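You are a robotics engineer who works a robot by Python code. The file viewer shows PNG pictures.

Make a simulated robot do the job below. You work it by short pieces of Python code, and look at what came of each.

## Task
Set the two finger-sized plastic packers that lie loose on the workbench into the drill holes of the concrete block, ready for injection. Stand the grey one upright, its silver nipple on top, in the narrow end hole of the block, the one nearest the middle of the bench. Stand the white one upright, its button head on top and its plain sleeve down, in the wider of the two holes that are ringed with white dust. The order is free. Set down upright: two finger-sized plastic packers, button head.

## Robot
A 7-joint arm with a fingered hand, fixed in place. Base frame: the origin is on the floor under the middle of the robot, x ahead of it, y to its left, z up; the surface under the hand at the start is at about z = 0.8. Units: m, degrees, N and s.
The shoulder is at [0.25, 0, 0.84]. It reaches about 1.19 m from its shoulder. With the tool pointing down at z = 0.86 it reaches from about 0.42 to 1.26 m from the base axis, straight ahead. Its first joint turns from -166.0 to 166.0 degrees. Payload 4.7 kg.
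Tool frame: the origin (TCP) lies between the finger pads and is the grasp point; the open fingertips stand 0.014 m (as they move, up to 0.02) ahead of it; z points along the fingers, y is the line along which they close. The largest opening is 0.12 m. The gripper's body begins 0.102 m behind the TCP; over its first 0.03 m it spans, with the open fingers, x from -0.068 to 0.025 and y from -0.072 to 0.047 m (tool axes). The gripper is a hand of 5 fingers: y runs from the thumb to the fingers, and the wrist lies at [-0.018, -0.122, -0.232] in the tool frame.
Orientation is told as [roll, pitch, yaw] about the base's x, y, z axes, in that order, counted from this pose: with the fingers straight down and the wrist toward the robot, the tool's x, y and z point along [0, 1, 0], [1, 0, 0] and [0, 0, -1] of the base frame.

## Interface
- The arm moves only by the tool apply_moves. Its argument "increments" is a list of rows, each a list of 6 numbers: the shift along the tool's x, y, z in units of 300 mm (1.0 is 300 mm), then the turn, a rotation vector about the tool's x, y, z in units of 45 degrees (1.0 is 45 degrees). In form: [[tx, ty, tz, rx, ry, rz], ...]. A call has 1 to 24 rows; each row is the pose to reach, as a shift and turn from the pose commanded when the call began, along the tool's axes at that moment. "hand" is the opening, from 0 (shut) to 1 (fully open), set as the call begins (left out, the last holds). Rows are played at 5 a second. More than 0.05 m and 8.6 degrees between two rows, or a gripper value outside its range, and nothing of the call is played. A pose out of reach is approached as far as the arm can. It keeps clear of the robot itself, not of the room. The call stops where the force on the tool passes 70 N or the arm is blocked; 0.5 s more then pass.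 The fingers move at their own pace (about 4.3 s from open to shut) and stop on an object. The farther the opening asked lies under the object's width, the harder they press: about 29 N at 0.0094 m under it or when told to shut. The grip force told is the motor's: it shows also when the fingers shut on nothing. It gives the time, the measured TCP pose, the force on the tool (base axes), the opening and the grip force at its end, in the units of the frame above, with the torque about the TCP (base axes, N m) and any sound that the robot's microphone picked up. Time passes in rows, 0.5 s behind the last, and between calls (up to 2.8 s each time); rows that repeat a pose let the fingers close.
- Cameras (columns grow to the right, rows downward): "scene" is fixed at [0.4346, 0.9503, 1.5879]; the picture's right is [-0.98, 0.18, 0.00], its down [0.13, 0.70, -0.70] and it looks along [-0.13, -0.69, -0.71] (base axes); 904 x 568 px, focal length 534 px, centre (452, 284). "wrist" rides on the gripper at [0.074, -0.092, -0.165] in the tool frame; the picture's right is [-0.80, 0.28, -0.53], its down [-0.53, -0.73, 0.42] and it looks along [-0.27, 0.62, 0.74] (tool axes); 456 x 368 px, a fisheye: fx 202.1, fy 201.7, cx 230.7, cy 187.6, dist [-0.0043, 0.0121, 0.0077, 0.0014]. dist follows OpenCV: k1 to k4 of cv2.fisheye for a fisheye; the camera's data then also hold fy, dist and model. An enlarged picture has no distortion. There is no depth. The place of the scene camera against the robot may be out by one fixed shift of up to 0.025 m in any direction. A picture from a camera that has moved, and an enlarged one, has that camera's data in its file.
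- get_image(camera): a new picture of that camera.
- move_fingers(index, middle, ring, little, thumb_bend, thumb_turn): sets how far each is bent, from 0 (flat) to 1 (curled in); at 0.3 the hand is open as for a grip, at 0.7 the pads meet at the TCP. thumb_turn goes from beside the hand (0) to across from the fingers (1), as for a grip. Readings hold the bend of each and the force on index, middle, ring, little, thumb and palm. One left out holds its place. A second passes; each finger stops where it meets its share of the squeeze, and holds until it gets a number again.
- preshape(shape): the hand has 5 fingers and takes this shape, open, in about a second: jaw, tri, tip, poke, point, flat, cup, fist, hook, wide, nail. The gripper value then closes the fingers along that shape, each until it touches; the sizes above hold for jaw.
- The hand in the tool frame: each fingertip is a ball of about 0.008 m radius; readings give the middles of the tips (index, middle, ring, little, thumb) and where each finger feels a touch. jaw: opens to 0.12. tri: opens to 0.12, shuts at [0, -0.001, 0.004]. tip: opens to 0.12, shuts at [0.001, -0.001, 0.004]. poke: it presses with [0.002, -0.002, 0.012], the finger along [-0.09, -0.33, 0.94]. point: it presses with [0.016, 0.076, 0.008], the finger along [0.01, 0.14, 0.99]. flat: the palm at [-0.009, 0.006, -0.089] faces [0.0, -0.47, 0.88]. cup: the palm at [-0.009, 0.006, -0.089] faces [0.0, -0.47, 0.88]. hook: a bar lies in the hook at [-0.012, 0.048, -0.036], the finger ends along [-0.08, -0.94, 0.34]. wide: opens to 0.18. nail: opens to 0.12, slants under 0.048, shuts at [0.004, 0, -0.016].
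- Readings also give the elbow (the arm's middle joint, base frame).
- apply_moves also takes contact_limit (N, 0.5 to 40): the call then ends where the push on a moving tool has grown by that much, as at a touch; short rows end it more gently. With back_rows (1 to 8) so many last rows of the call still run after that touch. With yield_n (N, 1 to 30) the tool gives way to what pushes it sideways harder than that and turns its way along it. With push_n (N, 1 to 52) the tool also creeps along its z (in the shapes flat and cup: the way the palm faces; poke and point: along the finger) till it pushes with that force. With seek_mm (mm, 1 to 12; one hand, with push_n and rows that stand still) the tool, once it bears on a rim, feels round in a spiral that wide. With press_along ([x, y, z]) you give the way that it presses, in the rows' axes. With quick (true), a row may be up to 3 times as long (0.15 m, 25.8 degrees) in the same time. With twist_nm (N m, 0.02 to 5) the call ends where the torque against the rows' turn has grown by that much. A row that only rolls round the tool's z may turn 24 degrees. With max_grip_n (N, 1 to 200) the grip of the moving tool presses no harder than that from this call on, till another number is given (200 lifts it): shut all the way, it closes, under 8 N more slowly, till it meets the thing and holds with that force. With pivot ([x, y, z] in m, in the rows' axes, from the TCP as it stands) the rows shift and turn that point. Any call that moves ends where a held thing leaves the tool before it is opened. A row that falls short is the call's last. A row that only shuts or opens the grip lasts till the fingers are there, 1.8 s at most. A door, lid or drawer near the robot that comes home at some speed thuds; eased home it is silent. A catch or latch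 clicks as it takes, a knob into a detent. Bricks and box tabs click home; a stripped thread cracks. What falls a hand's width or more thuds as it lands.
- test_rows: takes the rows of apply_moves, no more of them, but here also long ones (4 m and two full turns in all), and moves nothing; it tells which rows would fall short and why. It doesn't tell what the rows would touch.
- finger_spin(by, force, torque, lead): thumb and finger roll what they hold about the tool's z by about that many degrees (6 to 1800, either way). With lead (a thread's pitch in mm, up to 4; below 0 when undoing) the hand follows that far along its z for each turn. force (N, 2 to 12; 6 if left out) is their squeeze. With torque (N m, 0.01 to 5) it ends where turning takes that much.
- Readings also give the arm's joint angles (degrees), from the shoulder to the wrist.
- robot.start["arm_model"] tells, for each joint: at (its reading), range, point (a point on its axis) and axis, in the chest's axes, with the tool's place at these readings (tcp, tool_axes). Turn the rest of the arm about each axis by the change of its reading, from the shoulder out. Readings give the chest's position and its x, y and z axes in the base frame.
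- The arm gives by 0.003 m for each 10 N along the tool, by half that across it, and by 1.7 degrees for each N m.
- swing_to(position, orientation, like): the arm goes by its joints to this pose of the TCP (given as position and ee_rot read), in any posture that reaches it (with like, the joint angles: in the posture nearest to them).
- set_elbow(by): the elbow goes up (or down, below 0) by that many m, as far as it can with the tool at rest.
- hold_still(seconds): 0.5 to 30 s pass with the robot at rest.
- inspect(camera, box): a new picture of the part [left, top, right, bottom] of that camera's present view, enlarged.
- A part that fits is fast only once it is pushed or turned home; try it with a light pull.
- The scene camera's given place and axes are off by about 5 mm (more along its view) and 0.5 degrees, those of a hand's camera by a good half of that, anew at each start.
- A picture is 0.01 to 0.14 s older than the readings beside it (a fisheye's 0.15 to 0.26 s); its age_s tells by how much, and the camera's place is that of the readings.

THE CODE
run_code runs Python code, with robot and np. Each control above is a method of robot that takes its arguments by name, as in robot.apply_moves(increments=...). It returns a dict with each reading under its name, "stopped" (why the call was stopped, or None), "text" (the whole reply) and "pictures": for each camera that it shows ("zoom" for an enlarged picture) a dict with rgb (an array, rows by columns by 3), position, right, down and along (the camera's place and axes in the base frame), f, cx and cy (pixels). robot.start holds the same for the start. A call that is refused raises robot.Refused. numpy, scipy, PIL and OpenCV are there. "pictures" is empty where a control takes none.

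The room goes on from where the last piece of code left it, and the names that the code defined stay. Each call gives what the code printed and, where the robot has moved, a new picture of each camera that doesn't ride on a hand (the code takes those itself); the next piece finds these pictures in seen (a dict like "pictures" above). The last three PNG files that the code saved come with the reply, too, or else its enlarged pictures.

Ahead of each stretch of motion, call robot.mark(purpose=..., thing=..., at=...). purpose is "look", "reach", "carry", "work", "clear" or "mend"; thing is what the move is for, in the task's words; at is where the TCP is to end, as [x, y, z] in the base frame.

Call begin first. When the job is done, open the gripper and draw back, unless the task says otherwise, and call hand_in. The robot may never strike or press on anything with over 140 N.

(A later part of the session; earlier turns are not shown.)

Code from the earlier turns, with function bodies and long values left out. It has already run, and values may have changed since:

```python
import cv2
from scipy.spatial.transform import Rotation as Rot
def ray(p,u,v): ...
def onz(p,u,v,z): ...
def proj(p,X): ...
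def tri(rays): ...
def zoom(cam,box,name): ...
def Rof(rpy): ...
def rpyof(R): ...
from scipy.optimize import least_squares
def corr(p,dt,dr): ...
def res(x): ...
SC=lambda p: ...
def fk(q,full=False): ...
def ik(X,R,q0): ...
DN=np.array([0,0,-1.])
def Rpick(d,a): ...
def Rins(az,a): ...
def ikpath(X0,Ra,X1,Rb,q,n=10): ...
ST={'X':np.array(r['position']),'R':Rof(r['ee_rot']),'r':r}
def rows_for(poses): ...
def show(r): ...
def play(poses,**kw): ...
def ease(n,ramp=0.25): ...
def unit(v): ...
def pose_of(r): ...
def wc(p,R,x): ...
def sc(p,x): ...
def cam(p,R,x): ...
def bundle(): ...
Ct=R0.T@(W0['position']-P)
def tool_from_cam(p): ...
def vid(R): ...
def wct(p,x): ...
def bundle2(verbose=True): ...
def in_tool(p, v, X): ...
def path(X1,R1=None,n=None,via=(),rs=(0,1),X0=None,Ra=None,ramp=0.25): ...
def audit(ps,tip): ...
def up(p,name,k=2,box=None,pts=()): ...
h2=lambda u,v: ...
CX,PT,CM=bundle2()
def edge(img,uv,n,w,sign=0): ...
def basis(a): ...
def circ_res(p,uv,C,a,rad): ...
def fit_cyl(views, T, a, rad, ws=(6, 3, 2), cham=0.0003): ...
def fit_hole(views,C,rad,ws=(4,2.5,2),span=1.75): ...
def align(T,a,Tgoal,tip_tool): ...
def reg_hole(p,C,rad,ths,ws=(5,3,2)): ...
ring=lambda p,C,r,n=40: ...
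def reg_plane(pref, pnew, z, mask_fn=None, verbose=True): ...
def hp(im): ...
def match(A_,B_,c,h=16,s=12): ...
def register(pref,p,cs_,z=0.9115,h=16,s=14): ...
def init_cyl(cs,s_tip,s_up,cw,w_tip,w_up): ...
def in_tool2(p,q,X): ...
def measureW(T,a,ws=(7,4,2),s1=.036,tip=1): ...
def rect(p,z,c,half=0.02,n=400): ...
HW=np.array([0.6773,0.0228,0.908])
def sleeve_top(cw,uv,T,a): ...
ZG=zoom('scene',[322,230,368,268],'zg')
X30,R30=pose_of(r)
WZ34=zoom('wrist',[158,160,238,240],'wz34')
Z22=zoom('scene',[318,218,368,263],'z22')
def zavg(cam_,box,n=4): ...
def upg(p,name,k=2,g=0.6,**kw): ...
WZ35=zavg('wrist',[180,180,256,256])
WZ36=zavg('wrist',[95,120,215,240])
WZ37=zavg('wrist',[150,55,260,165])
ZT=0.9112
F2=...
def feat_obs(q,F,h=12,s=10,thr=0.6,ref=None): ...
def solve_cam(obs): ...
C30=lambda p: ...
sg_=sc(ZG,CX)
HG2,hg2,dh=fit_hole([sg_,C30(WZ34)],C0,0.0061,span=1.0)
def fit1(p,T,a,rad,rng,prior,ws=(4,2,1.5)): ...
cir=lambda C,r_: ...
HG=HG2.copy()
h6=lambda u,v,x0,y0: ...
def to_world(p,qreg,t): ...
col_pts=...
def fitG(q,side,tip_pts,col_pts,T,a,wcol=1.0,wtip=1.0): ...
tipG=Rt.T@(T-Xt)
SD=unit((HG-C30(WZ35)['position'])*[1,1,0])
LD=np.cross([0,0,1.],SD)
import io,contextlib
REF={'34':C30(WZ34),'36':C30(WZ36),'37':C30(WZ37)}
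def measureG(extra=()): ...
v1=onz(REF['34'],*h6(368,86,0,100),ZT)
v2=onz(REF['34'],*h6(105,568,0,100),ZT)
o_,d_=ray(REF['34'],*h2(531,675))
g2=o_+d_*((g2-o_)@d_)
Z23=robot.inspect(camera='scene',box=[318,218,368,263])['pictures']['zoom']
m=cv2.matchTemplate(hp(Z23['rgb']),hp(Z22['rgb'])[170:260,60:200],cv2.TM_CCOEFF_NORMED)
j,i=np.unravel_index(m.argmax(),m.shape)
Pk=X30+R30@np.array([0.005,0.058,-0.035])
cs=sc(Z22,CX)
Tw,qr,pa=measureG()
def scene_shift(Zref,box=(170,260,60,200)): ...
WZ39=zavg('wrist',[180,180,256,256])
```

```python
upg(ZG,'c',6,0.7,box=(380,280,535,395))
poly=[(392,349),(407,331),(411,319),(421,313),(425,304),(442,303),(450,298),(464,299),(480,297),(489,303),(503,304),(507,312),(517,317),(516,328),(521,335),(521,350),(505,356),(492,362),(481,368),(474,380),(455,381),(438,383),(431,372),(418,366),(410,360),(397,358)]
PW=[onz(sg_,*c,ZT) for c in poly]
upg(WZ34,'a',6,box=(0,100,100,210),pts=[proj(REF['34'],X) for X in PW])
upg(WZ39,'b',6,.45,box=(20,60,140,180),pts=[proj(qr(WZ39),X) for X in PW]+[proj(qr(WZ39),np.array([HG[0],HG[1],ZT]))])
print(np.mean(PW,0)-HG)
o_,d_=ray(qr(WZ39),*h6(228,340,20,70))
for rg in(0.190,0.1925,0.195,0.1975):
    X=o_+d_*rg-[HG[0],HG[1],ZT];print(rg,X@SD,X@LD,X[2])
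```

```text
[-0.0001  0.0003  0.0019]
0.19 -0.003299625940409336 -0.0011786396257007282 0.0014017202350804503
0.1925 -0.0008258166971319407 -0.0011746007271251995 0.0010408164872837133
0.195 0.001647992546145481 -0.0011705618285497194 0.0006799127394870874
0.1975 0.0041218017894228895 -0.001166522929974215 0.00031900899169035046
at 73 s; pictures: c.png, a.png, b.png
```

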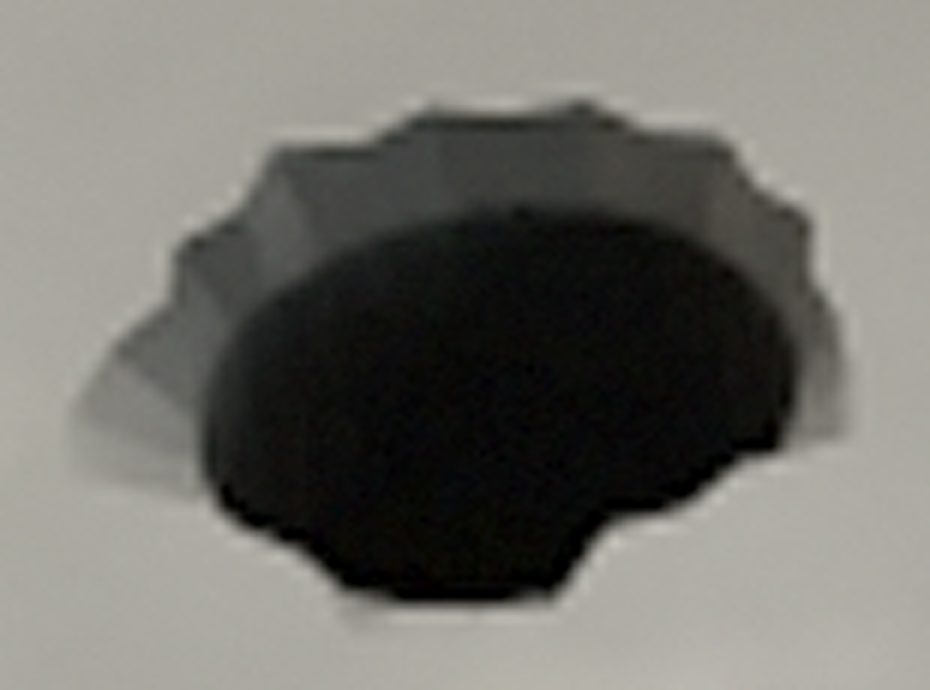

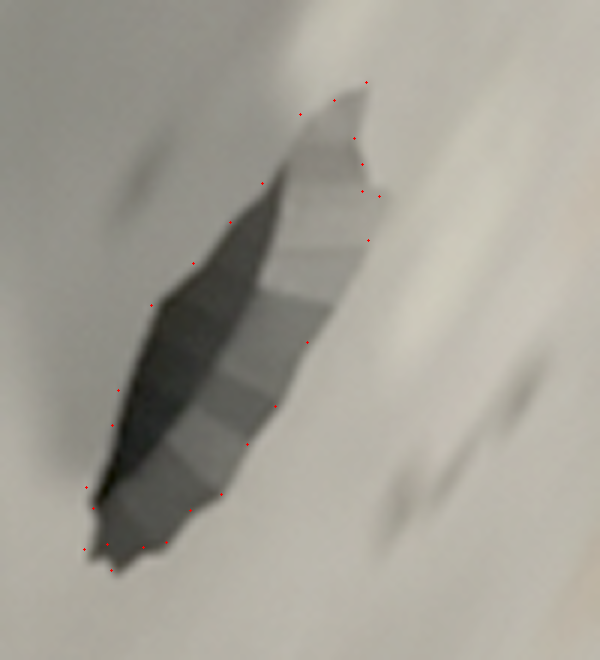

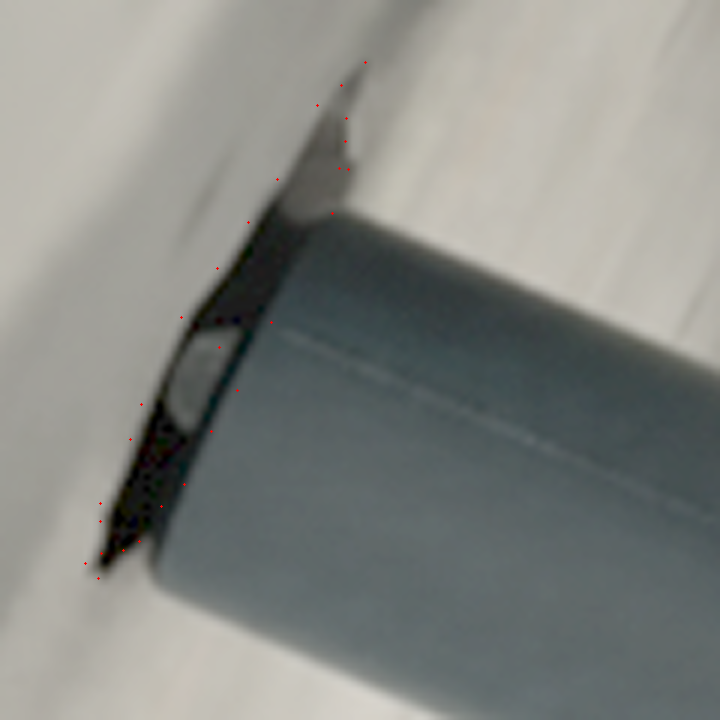

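```python
r=robot.hold_still(seconds=1.0);show(r)
WZ40=zavg('wrist',[180,180,256,256])
for n,c,h in(('collar',(410,315),16),('tip',(62,128),30),('thumb',(275,285),20),('gp2',(200,263),14)):
    print(n,match(hp(WZ39['rgb']),hp(WZ40['rgb']),c,h,8))
```

```text
{'t': 74.1, 'stopped': None, 'position': [0.5126, 0.1881, 0.9616], 'ee_rot': [-74.6, 4.3, 32.0], 'force': [-0.4, 0.3, 1.6], 'wrist_torque': [0.02, -0.02, -0.01], 'gripper_width': 0.0068, 'grip_force': 3.2, 'finger forces': [2.8, 0.1, 0.0, 0.0, 3.0, 0.0], 'joint angles': [-81.3, -23.6, 28.3, 126.7, -71.0, 89.0, 48.6]}
tips [0.0042, 0.0109, -0.0139] [0.003, -0.0159, -0.016]
mean force [-0.15, -0.26, 1.17]
touch [[0.0038, 0.0037, -0.0131], None, None, None, [0.0033, -0.0082, -0.0154]]
collar (array([-1.5625,  0.5625]), np.float32(0.98915076))
tip (array([ 1.0625, -4.4375]), np.float32(0.9918345))
thumb (array([-0.4375,  0.4375]), np.float32(1.0080845))
gp2 (array([ 3.4375, -7.1875]), np.float32(0.9985647))
at 74 s; pictures: scene, 180_zoom.png, 181_zoom.png, 182_zoom.png
```

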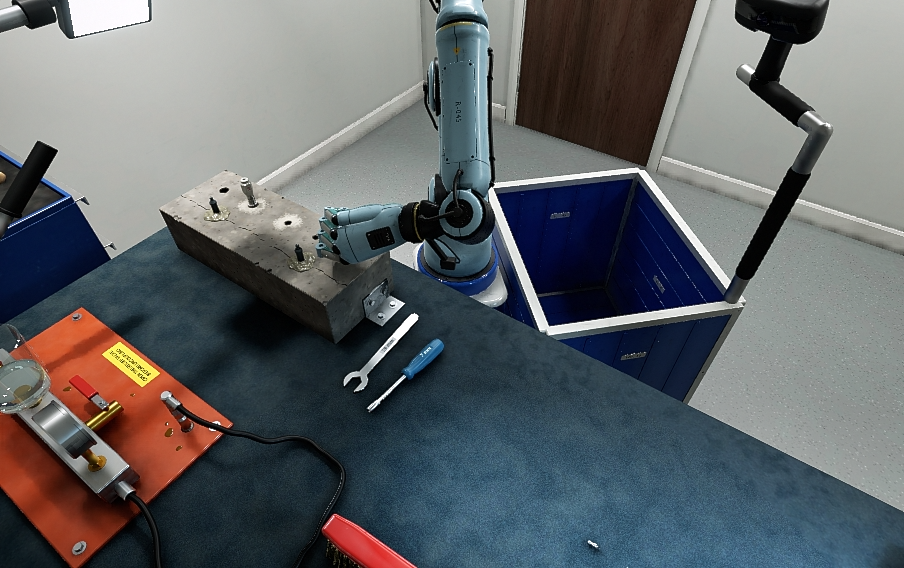

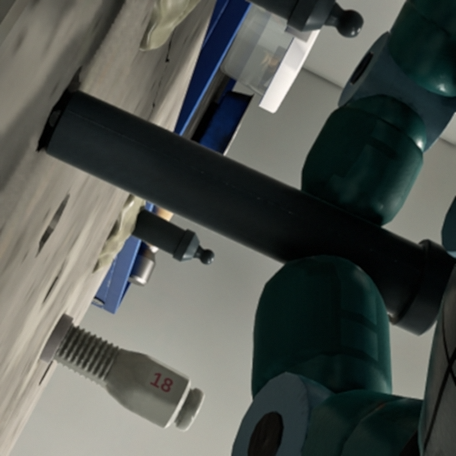

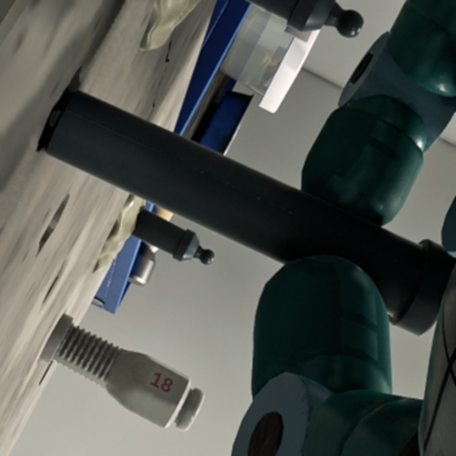

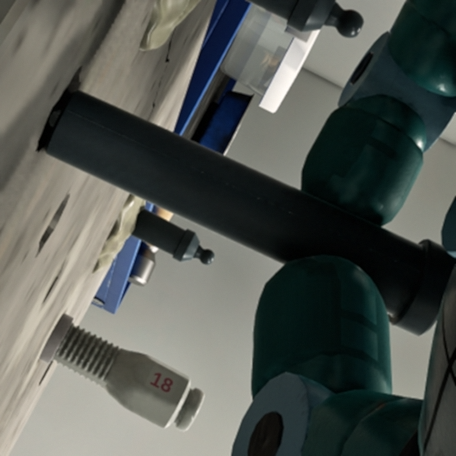

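```python
def collar_state(p):
    A_,B_=hp(WZ35['rgb']),hp(p['rgb']);ax=unit([0.93,0.37]);v=[]
    for c,h in(((421,241),7),((414,291),13),((394,319),7)):
        d,s_=match(A_,B_,c,h,10);v.append(d@ax);print('  collar',c,d,round(float(s_),2))
    b=v[1]-(v[0]*.36+v[2]*.64);print('  axial mm',round((v[0]+v[2])/2/5.8,2),'view angle change deg',round(-np.degrees(b/42),1))
collar_state(WZ39);collar_state(WZ40);print(scene_shift(Z22))
robot.mark(purpose='mend',thing='grey packer',at=[0.512,0.190,0.962])
X0_=ST['X'].copy();sh=-0.0015*SD+0.0017*LD
r=play([(X0_+sh*f+[0,0,z],ST['R']) for f,z in((0.1,0.0012),(0.5,0.0018),(0.9,0.0018),(1,0.0018))])
Tw,qr,pa=measureG()
WZ41=zavg('wrist',[180,180,256,256]);collar_state(WZ41);print(scene_shift(Z22),tool_from_cam(pa)[0])
upg(WZ41,'a',6,.45,box=(10,60,130,180),pts=[proj(qr(WZ41),X) for X in PW]+[proj(qr(WZ41),np.array([HG[0],HG[1],ZT]))])
```

```text
collar (421, 241) [2.8125 1.4375] 0.99
  collar (414, 291) [2.4375 0.4375] 0.98
  collar (394, 319) [2.6875 1.4375] 0.96
  axial mm 0.53 view angle change deg 0.9
  collar (421, 241) [2.1875 2.3125] 0.99
  collar (414, 291) [1.5625 0.6875] 0.99
  collar (394, 319) [0.6875 1.5625] 0.99
  axial mm 0.35 view angle change deg 0.2
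[ 37 148]
{'t': 75.2, 'stopped': None, 'position': [0.5133, 0.193, 0.9623], 'ee_rot': [-74.7, 4.3, 32.2], 'force': [-0.5, 0.2, 0.2], 'wrist_torque': [0.02, 0.01, 0.0], 'gripper_width': 0.0068, 'grip_force': 3.5, 'finger forces': [2.8, 0.0, 0.0, 0.0, 2.9, 0.0], 'joint angles': [-81.4, -23.2, 28.3, 126.2, -70.9, 89.1, 48.6]}
tips [0.0042, 0.0109, -0.0139] [0.003, -0.0159, -0.016]
touch [[0.0041, 0.0039, -0.0133], None, None, None, [0.0031, -0.0082, -0.0148]]
joints allow a turn about the tool's z of [50.0, -160.0]
13 [ 0.001  -0.0025 -0.0008 -0.0014 -0.0007 -0.0004] [30.6  0.3 25.9  7.1  0.   0.3  0.6  1.4  6.9 25.9  0.   2.2  0.6  0.1
  0.1  0.1  0.5  0.1  0.7  0.8  0.5  0.1  1.3  1.1  0.2  0.1  1.   2.5
  0.8  0.9  0.4  0.3]
tip shift in hand px [-18.5625  10.3125] 0.59293747
tip-hole [-0.0022 -0.0005 -0.0001] along sight -0.001729852576475482 lateral -0.0015057816912801437
  collar (421, 241) [ 0.1875 -0.3125] 0.99
  collar (414, 291) [ 0.4375 -0.4375] 1.0
  collar (394, 319) [ 0.4375 -0.3125] 1.01
  axial mm 0.03 view angle change deg -0.1
[ 37 160] [0.5124 0.1932 0.963 ]
at 75 s; pictures: scene, b.png, a.png
```

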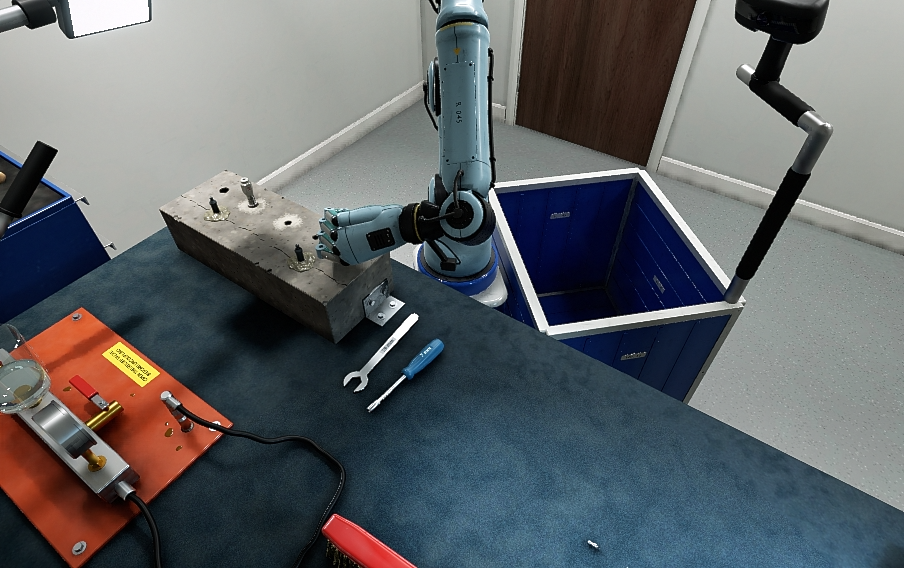

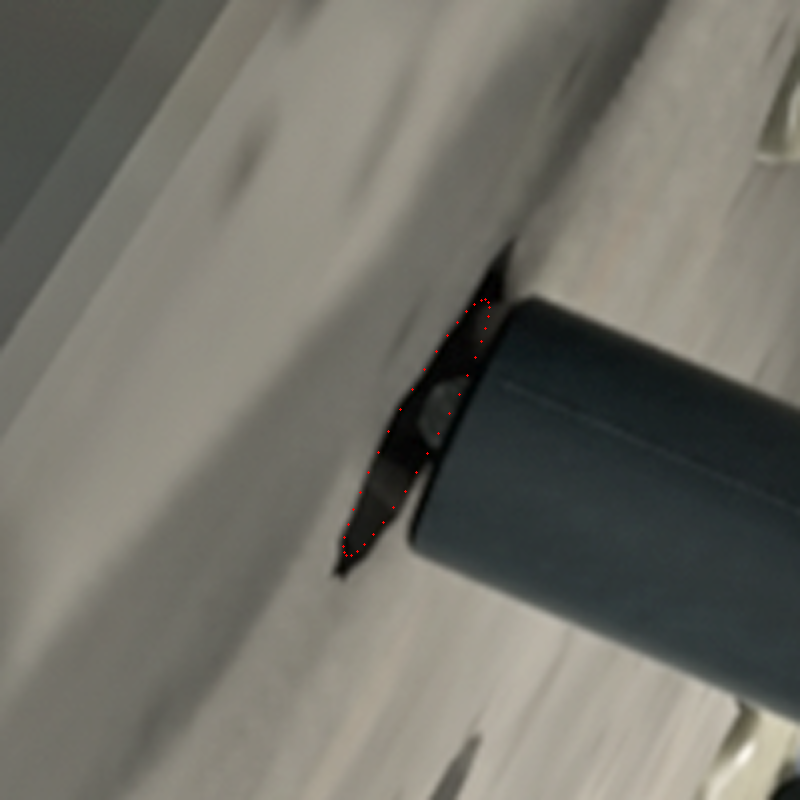

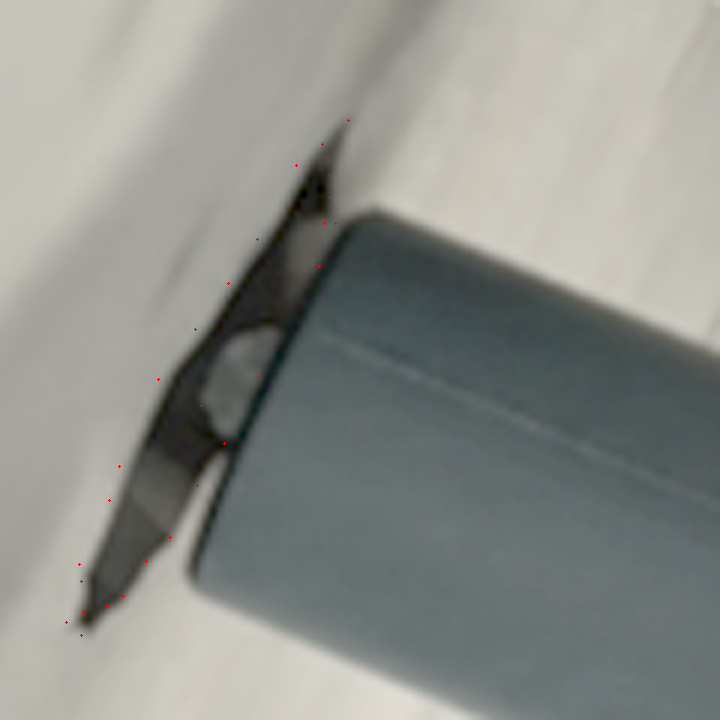

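```python
def tip_now(qr,p,uv=None):
    q0=wct(WZ35,CX);Xt,Rt=tool_from_cam(WZ35)
    uv=proj(q0,Xt+Rt@tipG) if uv is None else uv
    o_,d_=ray(qr(p),*uv)
    for rg in(0.1925,0.195):
        X=o_+d_*rg-[HG[0],HG[1],ZT];print(rg,X,'sight',round(X@SD,4),'lat',round(X@LD,4))
tip_now(qr,WZ41);tip_now(qr,WZ41,h6(272,398,10,60))
```

```text
0.1925 [-0.0006  0.0019  0.0017] sight -0.0014 lat 0.0013
0.195 [0.0016 0.0007 0.0013] sight 0.0011 lat 0.0013
0.1925 [-0.0007  0.0016  0.0018] sight -0.0014 lat 0.001
0.195 [0.0014 0.0004 0.0015] sight 0.0011 lat 0.001
at 75 s; pictures: none, as the robot has not moved
```

```python
robot.mark(purpose='carry',thing='grey packer',at=[0.508,0.190,0.935])
X0_=ST['X'].copy();sh=np.array([-0.0011,-0.0003,0])
r=play([(X0_+sh*f+[0,0,z],ST['R']) for f,z in((0.4,0),(0.8,-0.0002),(1,-0.0005),(1,-0.0009))])
def lookG():
    with contextlib.redirect_stdout(io.StringIO()): Tw,qr,pa=measureG()
    p=zavg('wrist',[180,180,256,256]);collar_state(p);print(scene_shift(Z22),tool_from_cam(pa)[0])
    q0=wct(WZ35,CX);Xt,Rt=tool_from_cam(WZ35)
    upg(p,'a',6,.45,box=(10,60,130,180),pts=[proj(qr(p),X) for X in PW]+[proj(qr(p),np.array([HG[0],HG[1],ZT]))]);tip_now(qr,p,h6(272,398,10,60))
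    return qr,p
qr,WZ42=lookG()
```

```text
{'t': 76.3, 'stopped': None, 'position': [0.5117, 0.1915, 0.9605], 'ee_rot': [-74.7, 4.4, 32.1], 'force': [0.5, -0.1, 0.3], 'wrist_torque': [0.0, -0.01, 0.02], 'gripper_width': 0.0075, 'grip_force': 2.9, 'finger forces': [3.2, 0.0, 0.1, 0.0, 3.3, 0.0], 'joint angles': [-81.8, -23.3, 28.4, 126.4, -70.7, 89.3, 48.8]}
tips [0.0042, 0.0109, -0.0139] [0.0025, -0.0153, -0.0176]
touch [[0.003, 0.0051, -0.014], None, None, None, [0.0018, -0.0082, -0.0162]]
joints allow a turn about the tool's z of [50.0, -160.0]
  collar (421, 241) [ 3.3125 -7.6875] 0.95
  collar (414, 291) [ 8.4375 -4.8125] 0.96
  collar (394, 319) [ 9.1875 -5.6875] 0.97
  axial mm 0.58 view angle change deg -2.5
[ 55 164] [0.5104 0.1928 0.9612]
0.1925 [-0.0026  0.0012  0.0003] sight -0.0029 lat -0.0002
0.195 [-0.0005  0.     -0.0001] sight -0.0004 lat -0.0002
at 76 s; pictures: scene, b.png, a.png
```

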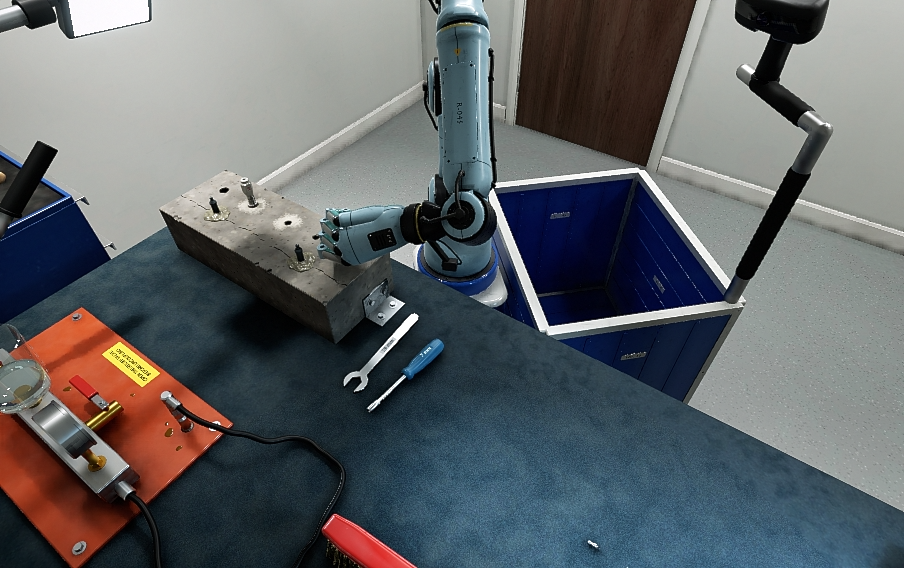

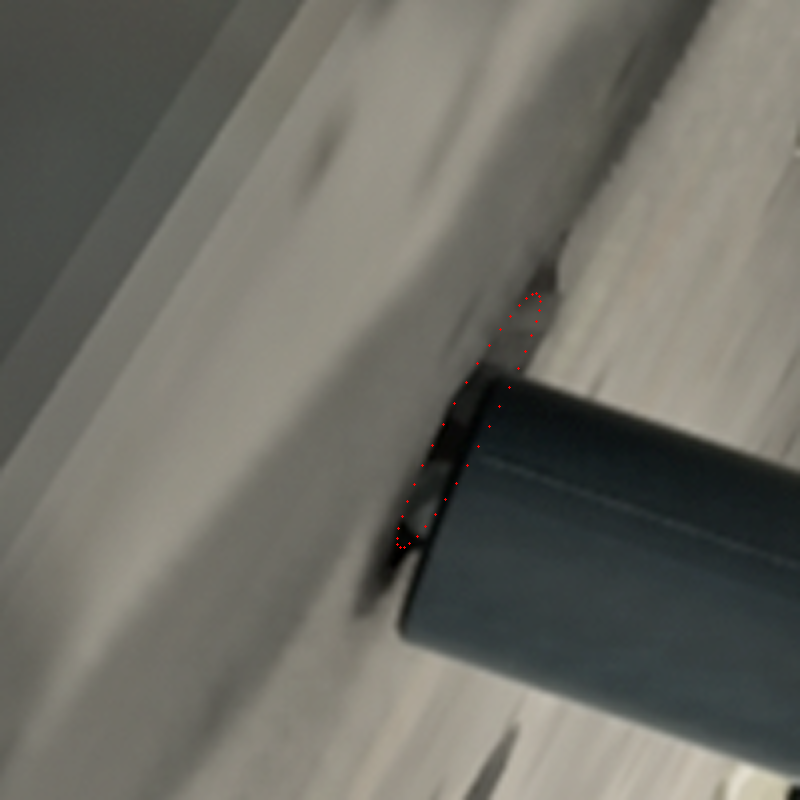

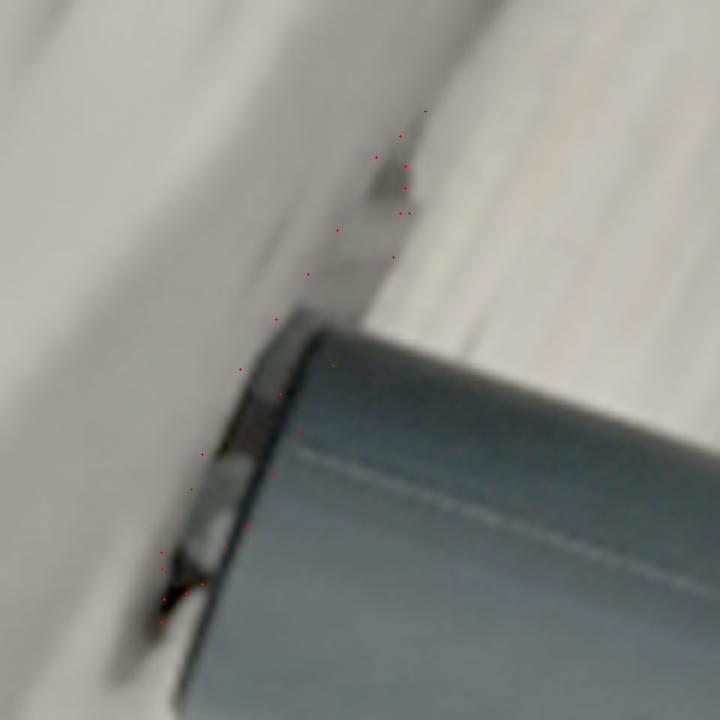

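```python
robot.mark(purpose='work',thing='grey packer',at=[0.508,0.190,0.935])
u_=np.array([np.cos(np.radians(30)),np.sin(np.radians(30)),0]);X0_=ST['X'].copy();Rk=ST['R']
r=play([(X0_+u_*0.0045*t,Rk) for t in ease(9)],push_n=1.0,press_along=(Rk.T@DN).tolist(),max_grip_n=11)
qr,WZ43=lookG();upg(WZ43,'c')
```

```text
{'t': 78.4, 'stopped': None, 'position': [0.5145, 0.195, 0.9594], 'ee_rot': [-74.7, 4.4, 32.0], 'force': [0.9, -0.3, -0.7], 'wrist_torque': [0.01, 0.02, -0.03], 'gripper_width': 0.007, 'grip_force': 4.9, 'finger forces': [4.3, 0.1, 0.1, 0.0, 4.5, 0.0], 'joint angles': [-81.2, -22.8, 28.5, 126.0, -71.1, 88.8, 48.9]}
tips [0.0042, 0.0109, -0.0139] [0.0025, -0.0153, -0.0176]
touch [[0.0039, 0.0049, -0.0137], None, None, None, [0.0033, -0.0074, -0.0148]]
joints allow a turn about the tool's z of [50.0, -160.0]
  collar (421, 241) [ 2.1875 -7.4375] 0.98
  collar (414, 291) [ 6.5625 -5.4375] 0.98
  collar (394, 319) [ 7.4375 -5.6875] 0.98
  axial mm 0.35 view angle change deg -1.7
[ 28 187] [0.5148 0.1953 0.9609]
0.1925 [ 0.0001  0.0039 -0.0009] sight -0.0017 lat 0.0034
0.195 [ 0.0023  0.0027 -0.0013] sight 0.0007 lat 0.0034
at 78 s; pictures: scene, b.png, a.png, c.png
```

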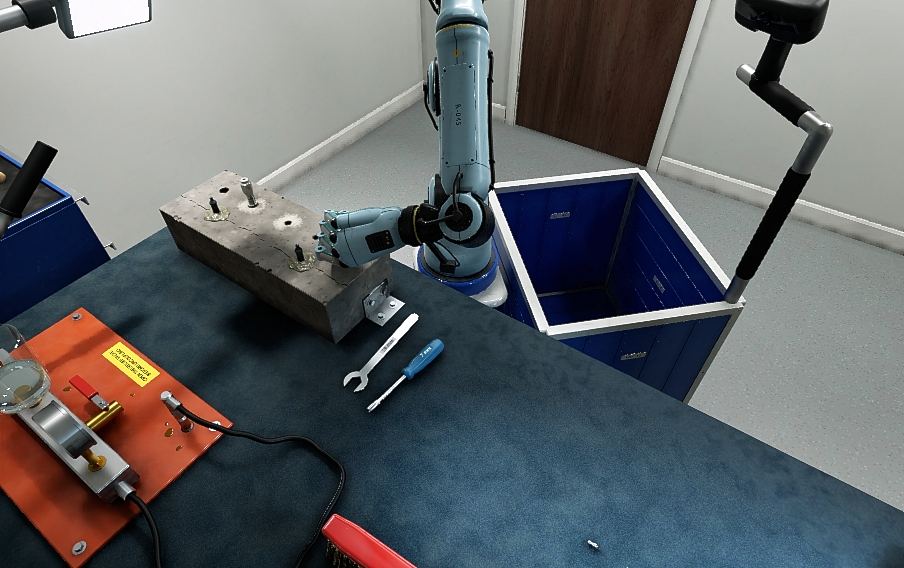

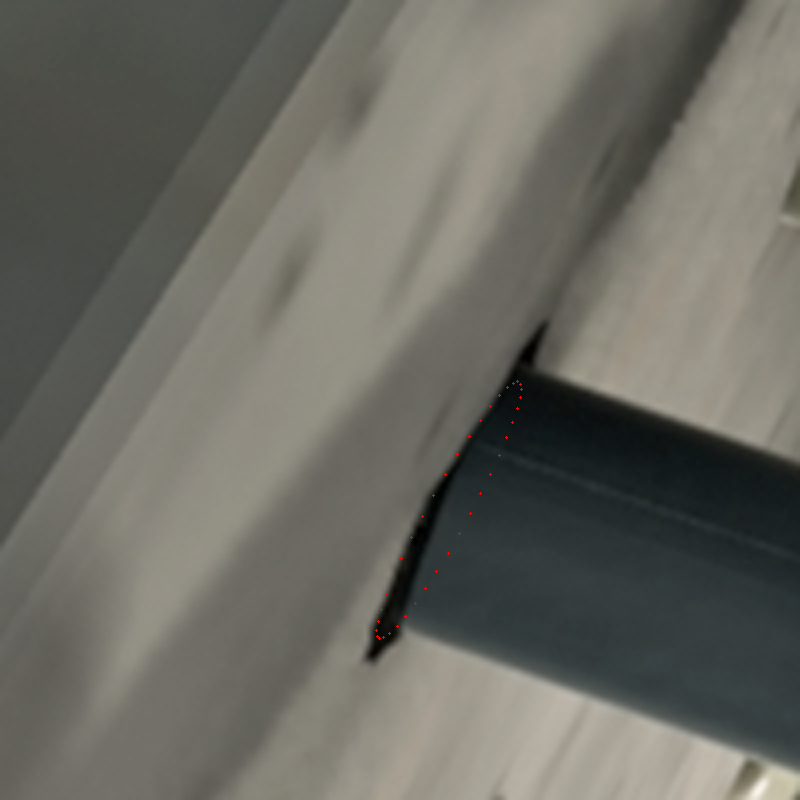

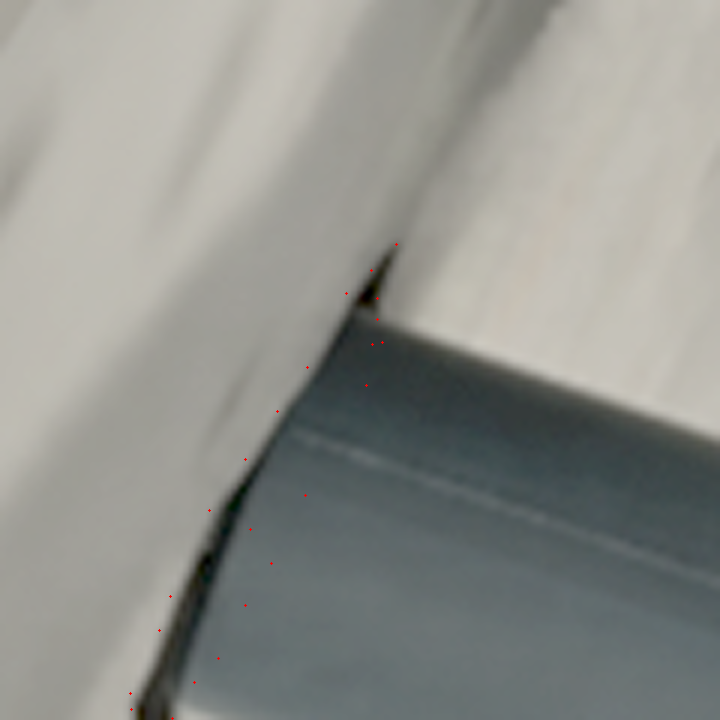

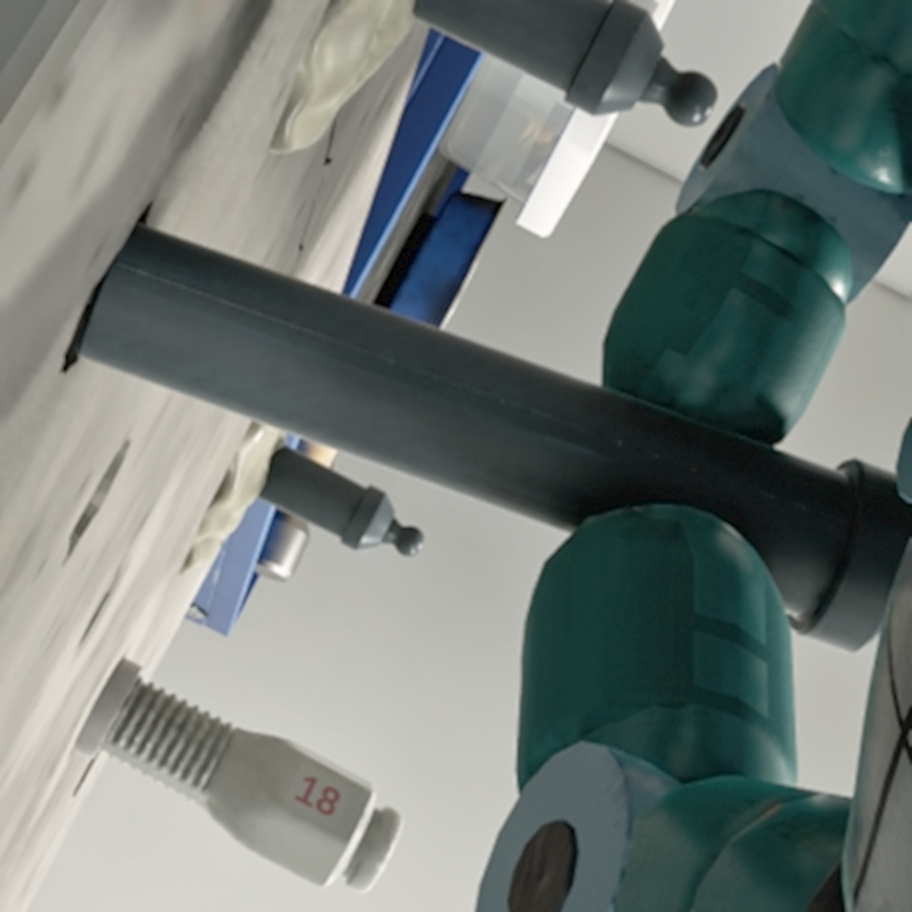

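```python
q=qr(WZ43);o_,d_=ray(q,*h6(250,505,10,60))
Tw=o_+d_*(((HG-o_)@SD)/(d_@SD));print('tip',Tw-[HG[0],HG[1],ZT],np.linalg.norm(Tw-o_))
gp=np.array([0.0035,-0.0018,-0.0142])
Gw=to_world(WZ43,q,gp)+SD*0.0015;o_,d_=ray(q,*h2(640,468));Gw=o_+d_*((Gw-o_)@d_)
a=unit(Gw-Tw);print(Gw-Tw,a,np.degrees(np.arccos(a[2])))
tipG2=gp+ST['R'].T@(Tw-Gw)
axr=unit(np.cross(a,[0,0,1.]));ang=np.arccos(a[2])
Tc=ST['X']+ST['R']@tipG2;ps=[]
for d,f in zip((0.0006,0.0012,0.0018,0.0025,0.0033,0.0043,0.0055,0.007,0.009,0.011),(0.04,0.14,0.28,0.44,0.6,0.75,0.87,0.95,1,1)):
    Rn=Rot.from_rotvec(axr*ang*f).as_matrix()@ST['R'];ps.append((Tc+[0,0,-d]-Rn@tipG2,Rn))
r=play(ps,contact_limit=3.0)
WZ44=zavg('wrist',[175,175,265,265],2);upg(WZ44,'c');print(tool_from_cam(WZ44)[0],ST['X'])
```

```text
tip [ 0.0003  0.0005 -0.0003] 0.19418938292205715
[0.0062 0.0045 0.0468] [0.1298 0.0953 0.9869] 9.26678825772194
{'t': 80.9, 'stopped': None, 'position': [0.5086, 0.1913, 0.9493], 'ee_rot': [-74.0, -4.8, 32.4], 'force': [-0.3, 0.6, -0.6], 'wrist_torque': [-0.03, 0.0, 0.0], 'gripper_width': 0.007, 'grip_force': 5.1, 'finger forces': [4.3, 0.0, 0.0, 0.0, 4.4, 0.1], 'joint angles': [-83.9, -24.0, 31.6, 128.0, -74.1, 91.9, 60.5]}
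tips [0.0042, 0.0109, -0.0139] [0.0025, -0.0153, -0.0176]
touch [[0.0041, 0.0053, -0.0138], None, None, None, [0.0025, -0.0072, -0.0153]]
joints allow a turn about the tool's z of [50.0, -180.0]
[0.5071 0.1897 0.9504] [0.5084 0.1905 0.9491]
at 81 s; pictures: scene, c.png
```

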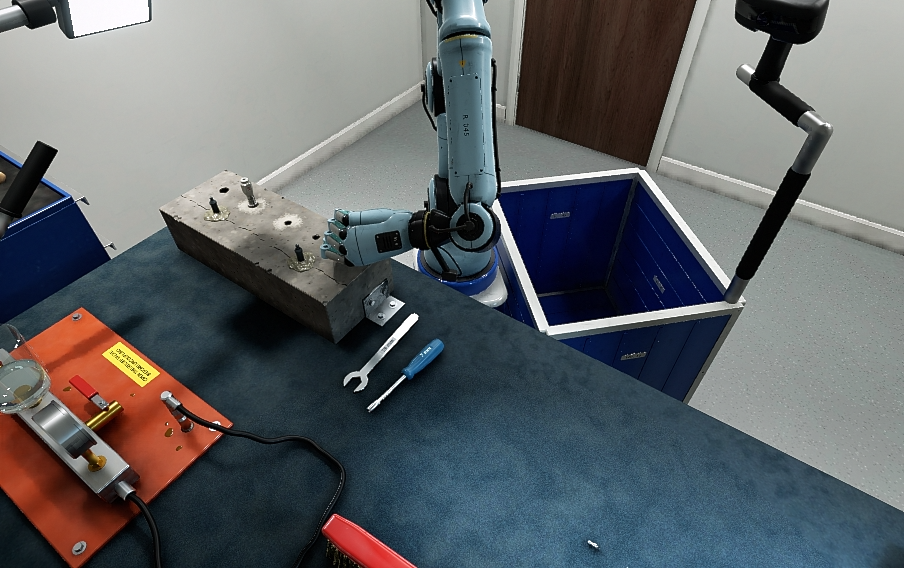

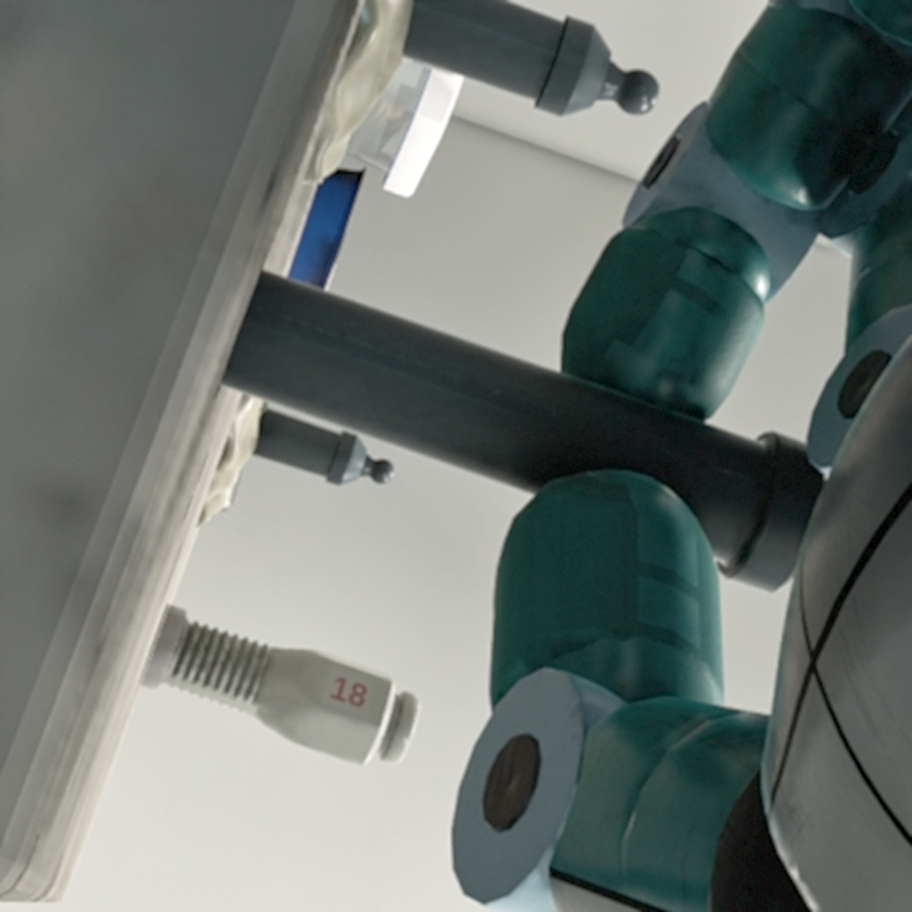

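```python
Xa=ST['X'].copy();Ra_=ST['R']
r=play([(Xa-[0,0,d],Ra_) for d in(0.003,0.006,0.010,0.014,0.017,0.020,0.022,0.024,0.026,0.028)],contact_limit=3.5)
WZ45=zavg('wrist',[185,175,275,265],2);upg(WZ45,'c');print(tool_from_cam(WZ45)[0],ST['X'])
```

```text
{'t': 82.3, 'stopped': "stopped in row 5: the force on the tool changed by as much as was asked; the commanded pose now lies on the row's line, as far along as the tool got", 'position': [0.5085, 0.1905, 0.9417], 'ee_rot': [-74.0, -4.8, 32.4], 'force': [0.4, 1.2, -2.4], 'wrist_torque': [-0.03, 0.01, 0.03], 'gripper_width': 0.0062, 'grip_force': 7.0, 'finger forces': [6.2, 0.0, 0.0, 0.0, 5.5, 0.1], 'joint angles': [-83.9, -23.7, 32.3, 128.1, -74.0, 91.6, 61.7]}
tips [0.0044, 0.0099, -0.0161] [0.0035, -0.0147, -0.0169]
touch [[0.0035, 0.0035, -0.0133], None, None, None, [0.0033, -0.0083, -0.0143]]
joints allow a turn about the tool's z of [50.0, -180.0]
stopped in row 5 the force on the tool changed by as much as was asked; the commanded pose now lies on the row's line, as far along as the tool got
[0.5073 0.1911 0.9425] [0.5085 0.1905 0.9417]
at 82 s; pictures: scene, c.png
```

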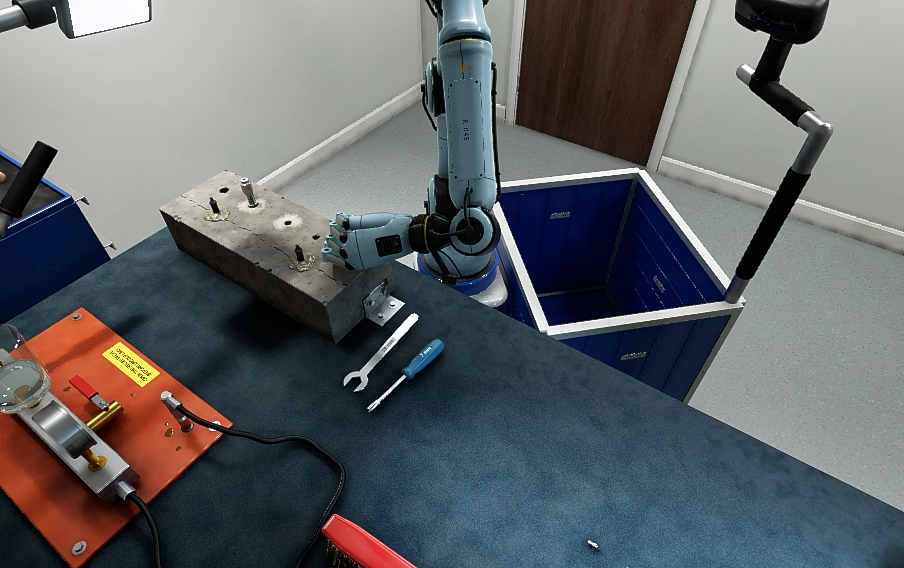

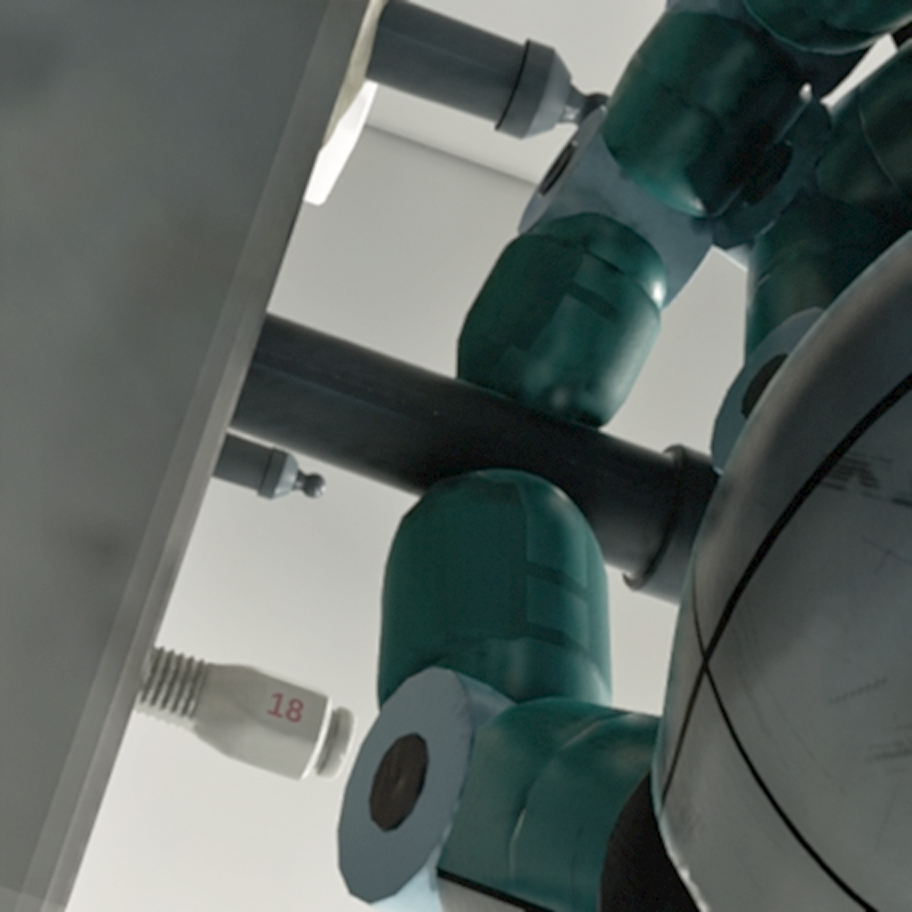

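```python
fdir=unit([-0.09,-0.33,0.94]);pk=np.array([0.002,-0.002,0.012])
def Rpoke(yaw):
    Rb=Rof([0,0,yaw]);v=Rb@fdir;ax=np.cross(v,DN)
    return Rot.from_rotvec(unit(ax)*np.arccos(v@DN)).as_matrix()@Rb
qn=np.array(r['joint angles'])
for yaw in(-40,-20,0,15):
    Rk=Rpoke(yaw);X1=np.array([HG[0],HG[1],0.99])-Rk@pk;X2=np.array([HW[0],HW[1],0.99])-Rk@pk
    q1,e,em,an=ikpath(ST['X'],ST['R'],X1,Rk,qn);q1b=ikpath(X1,Rk,X1-[0,0,.06],Rk,q1)[0];q2,e2,em2,_=ikpath(X1,Rk,X2,Rk,q1)
    print(yaw,round(an),q1.round(0),round(em,1),q1b.round(0),q2.round(0),round(em2,1),'cam',X1+Rk@Ct)
```

```text
-40 92 [-76. -35.  31. 114. -51.  95. 125.] 0.0 [-76. -35.  35. 118. -51.  90. 131.] [-25. -38.  30. 117. -62.  55.  97.] 0.0 cam [0.4257 0.3385 1.1333]
-20 84 [-77. -43.  28. 122. -57.  83. 112.] 0.0 [-77. -43.  32. 126. -58.  78. 119.] [-12. -41.  25. 124. -53.  30.  71.] 0.0 cam [0.3833 0.305  1.1333]
0 79 [-71. -51.  24. 129. -59.  64.  94.] 0.0 [-71. -52.  29. 134. -62.  60. 102.] [  4. -41.  23. 125.  25.  17. -22.] 0.0 cam [0.355  0.2591 1.1333]
15 79 [-57. -54.  20. 134. -50.  42.  70.] 0.0 [-57. -57.  26. 138. -57.  38.  80.] [ 15. -45.  36. 115.  55.  35. -63.] 0.0 cam [0.3451 0.2198 1.1333]
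at 82 s; pictures: none, as the robot has not moved
```

```python
RP=Rpoke(-30);X1=np.array([HG[0],HG[1],1.02])-RP@pk
robot.mark(purpose='clear',thing='grey packer',at=X1.tolist())
r=play([(ST['X'],ST['R'])],hand=0.27)
ez=unit(ST['R'][:,2]*[1,1,0]);X0_=ST['X'].copy();Ra_=ST['R']
pos=path(X1,None,18,via=[X0_-ez*0.03+[0,0,0.03],X0_-ez*0.02+[0,0,0.10]])
C_=np.array([X0_,X0_-ez*0.03+[0,0,0.035],X0_-ez*0.02+[0,0,0.10],X1]);rv=Rot.from_matrix(RP@Ra_.T).as_rotvec();ps=[]
er=np.r_[np.zeros(3),ease(14)]
for t,u in zip(ease(17,0.15),er):
    t=1-(1-t)**1.4;c=C_.copy()
    while len(c)>1:c=c[:-1]*(1-t)+c[1:]*t
    ps.append((c[0],Rot.from_rotvec(rv*u).as_matrix()@Ra_))
for X,R in ps[:9]:print(X,'nipple in tool',R.T@(np.array([HG[0],HG[1],0.973])-X))
print(robot.test_rows(increments=rows_for(ps))['text'])
r=play(ps)
robot.mark(purpose='reach',thing='grey packer',at=(X1-[0,0,0.045]).tolist())
r=robot.preshape(shape='poke');print(r['text']);r40=r
W4=robot.get_image(camera='wrist')['pictures']['wrist']
WZ46=zoom('wrist',[160,180,280,300],'wz46');up(WZ46,'wz46')
Z24=zoom('scene',[300,185,385,265],'z24')
```

```text
{'t': 84.1, 'stopped': None, 'position': [0.5086, 0.1907, 0.942], 'ee_rot': [-73.9, -4.8, 32.4], 'force': [-0.5, 0.5, -0.6], 'wrist_torque': [-0.01, -0.03, -0.01], 'gripper_width': 0.0334, 'grip_force': 0.1, 'finger forces': [0.0, 0.0, 0.0, 0.0, 0.0, 0.1], 'joint angles': [-83.9, -23.6, 32.3, 128.1, -74.0, 91.6, 61.7]}
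tips [0.0018, 0.025, -0.0151] [0.0018, -0.0259, -0.0156]
mean force [0.25, 0.28, -0.51]
joints allow a turn about the tool's z of [50.0, -180.0]
[0.5076 0.1919 0.9437] nipple in tool [-0.0247  0.0009 -0.0203]
[0.5051 0.1955 0.95  ] nipple in tool [-0.0199  0.0004 -0.0143]
[0.5019 0.2003 0.9611] nipple in tool [-0.0108 -0.0003 -0.0057]
[0.4996 0.2037 0.9727] nipple in tool [-0.0008 -0.0011  0.0014]
[0.498  0.2058 0.9841] nipple in tool [ 0.0088 -0.0023  0.0076]
[0.497  0.2069 0.9947] nipple in tool [ 0.0172 -0.0043  0.0138]
[0.4965 0.2073 1.0044] nipple in tool [ 0.0232 -0.0074  0.0208]
[0.4962 0.207  1.0128] nipple in tool [ 0.0268 -0.0111  0.028 ]
[0.4962 0.2064 1.0198] nipple in tool [ 0.0279 -0.0147  0.035 ]
every row is in reach
fingertips at the last pose, as now bent (base frame): [[0.512, 0.191, 1.054], [0.468, 0.199, 1.082], [0.453, 0.184, 1.089], [0.442, 0.174, 1.094], [0.471, 0.216, 1.038]]
{'t': 87.9, 'stopped': None, 'position': [0.4965, 0.2006, 1.0318], 'ee_rot': [5.6, -19.2, -31.1], 'force': [-0.2, -0.1, -0.6], 'wrist_torque': [0.0, -0.02, 0.0], 'gripper_width': 0.0334, 'grip_force': 0.1, 'finger forces': [0.0, 0.0, 0.0, 0.0, 0.1, 0.0], 'joint angles': [-76.9, -38.4, 27.2, 116.2, -54.5, 91.9, 115.8]}
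tips [0.0018, 0.025, -0.0151] [0.0018, -0.0259, -0.0156]
joints allow a turn about the tool's z of [70.0, -70.0]
t: 89.5
position: [0.4963, 0.1987, 1.0309]
ee_rot: [5.6, -19.3, -31.0]
force: [0.4, 0.2, 0.6]
wrist_torque: [0.02, -0.03, -0.01]
gripper_width: 0.0
grip_force: 0.0
shape: poke
bend: [0.69, 0.92, 0.91, 0.93, 1.0, 0.9]
finger forces: [0.0, 0.0, 0.0, 0.1, 0.0, 0.0]
fingertips: [[0.003, 0.004, 0.005], [-0.0103, -0.0037, -0.0535], [-0.0304, -0.0081, -0.0578], [-0.045, -0.0098, -0.067], [0.0162, 0.0001, -0.0446]]
joint angles: [-77.1, -38.4, 27.2, 116.2, -54.4, 92.0, 115.8]
elbow: [0.2165, -0.1518, 1.2762]
chest position: [0.2494, 0.0002, 0.8401]
chest axes: [[1.0, 0.0, -0.0001], [0.0, 1.0, 0.0], [0.0001, 0.0, 1.0]]
at 90 s; pictures: scene, wz46.png, z24.png
```

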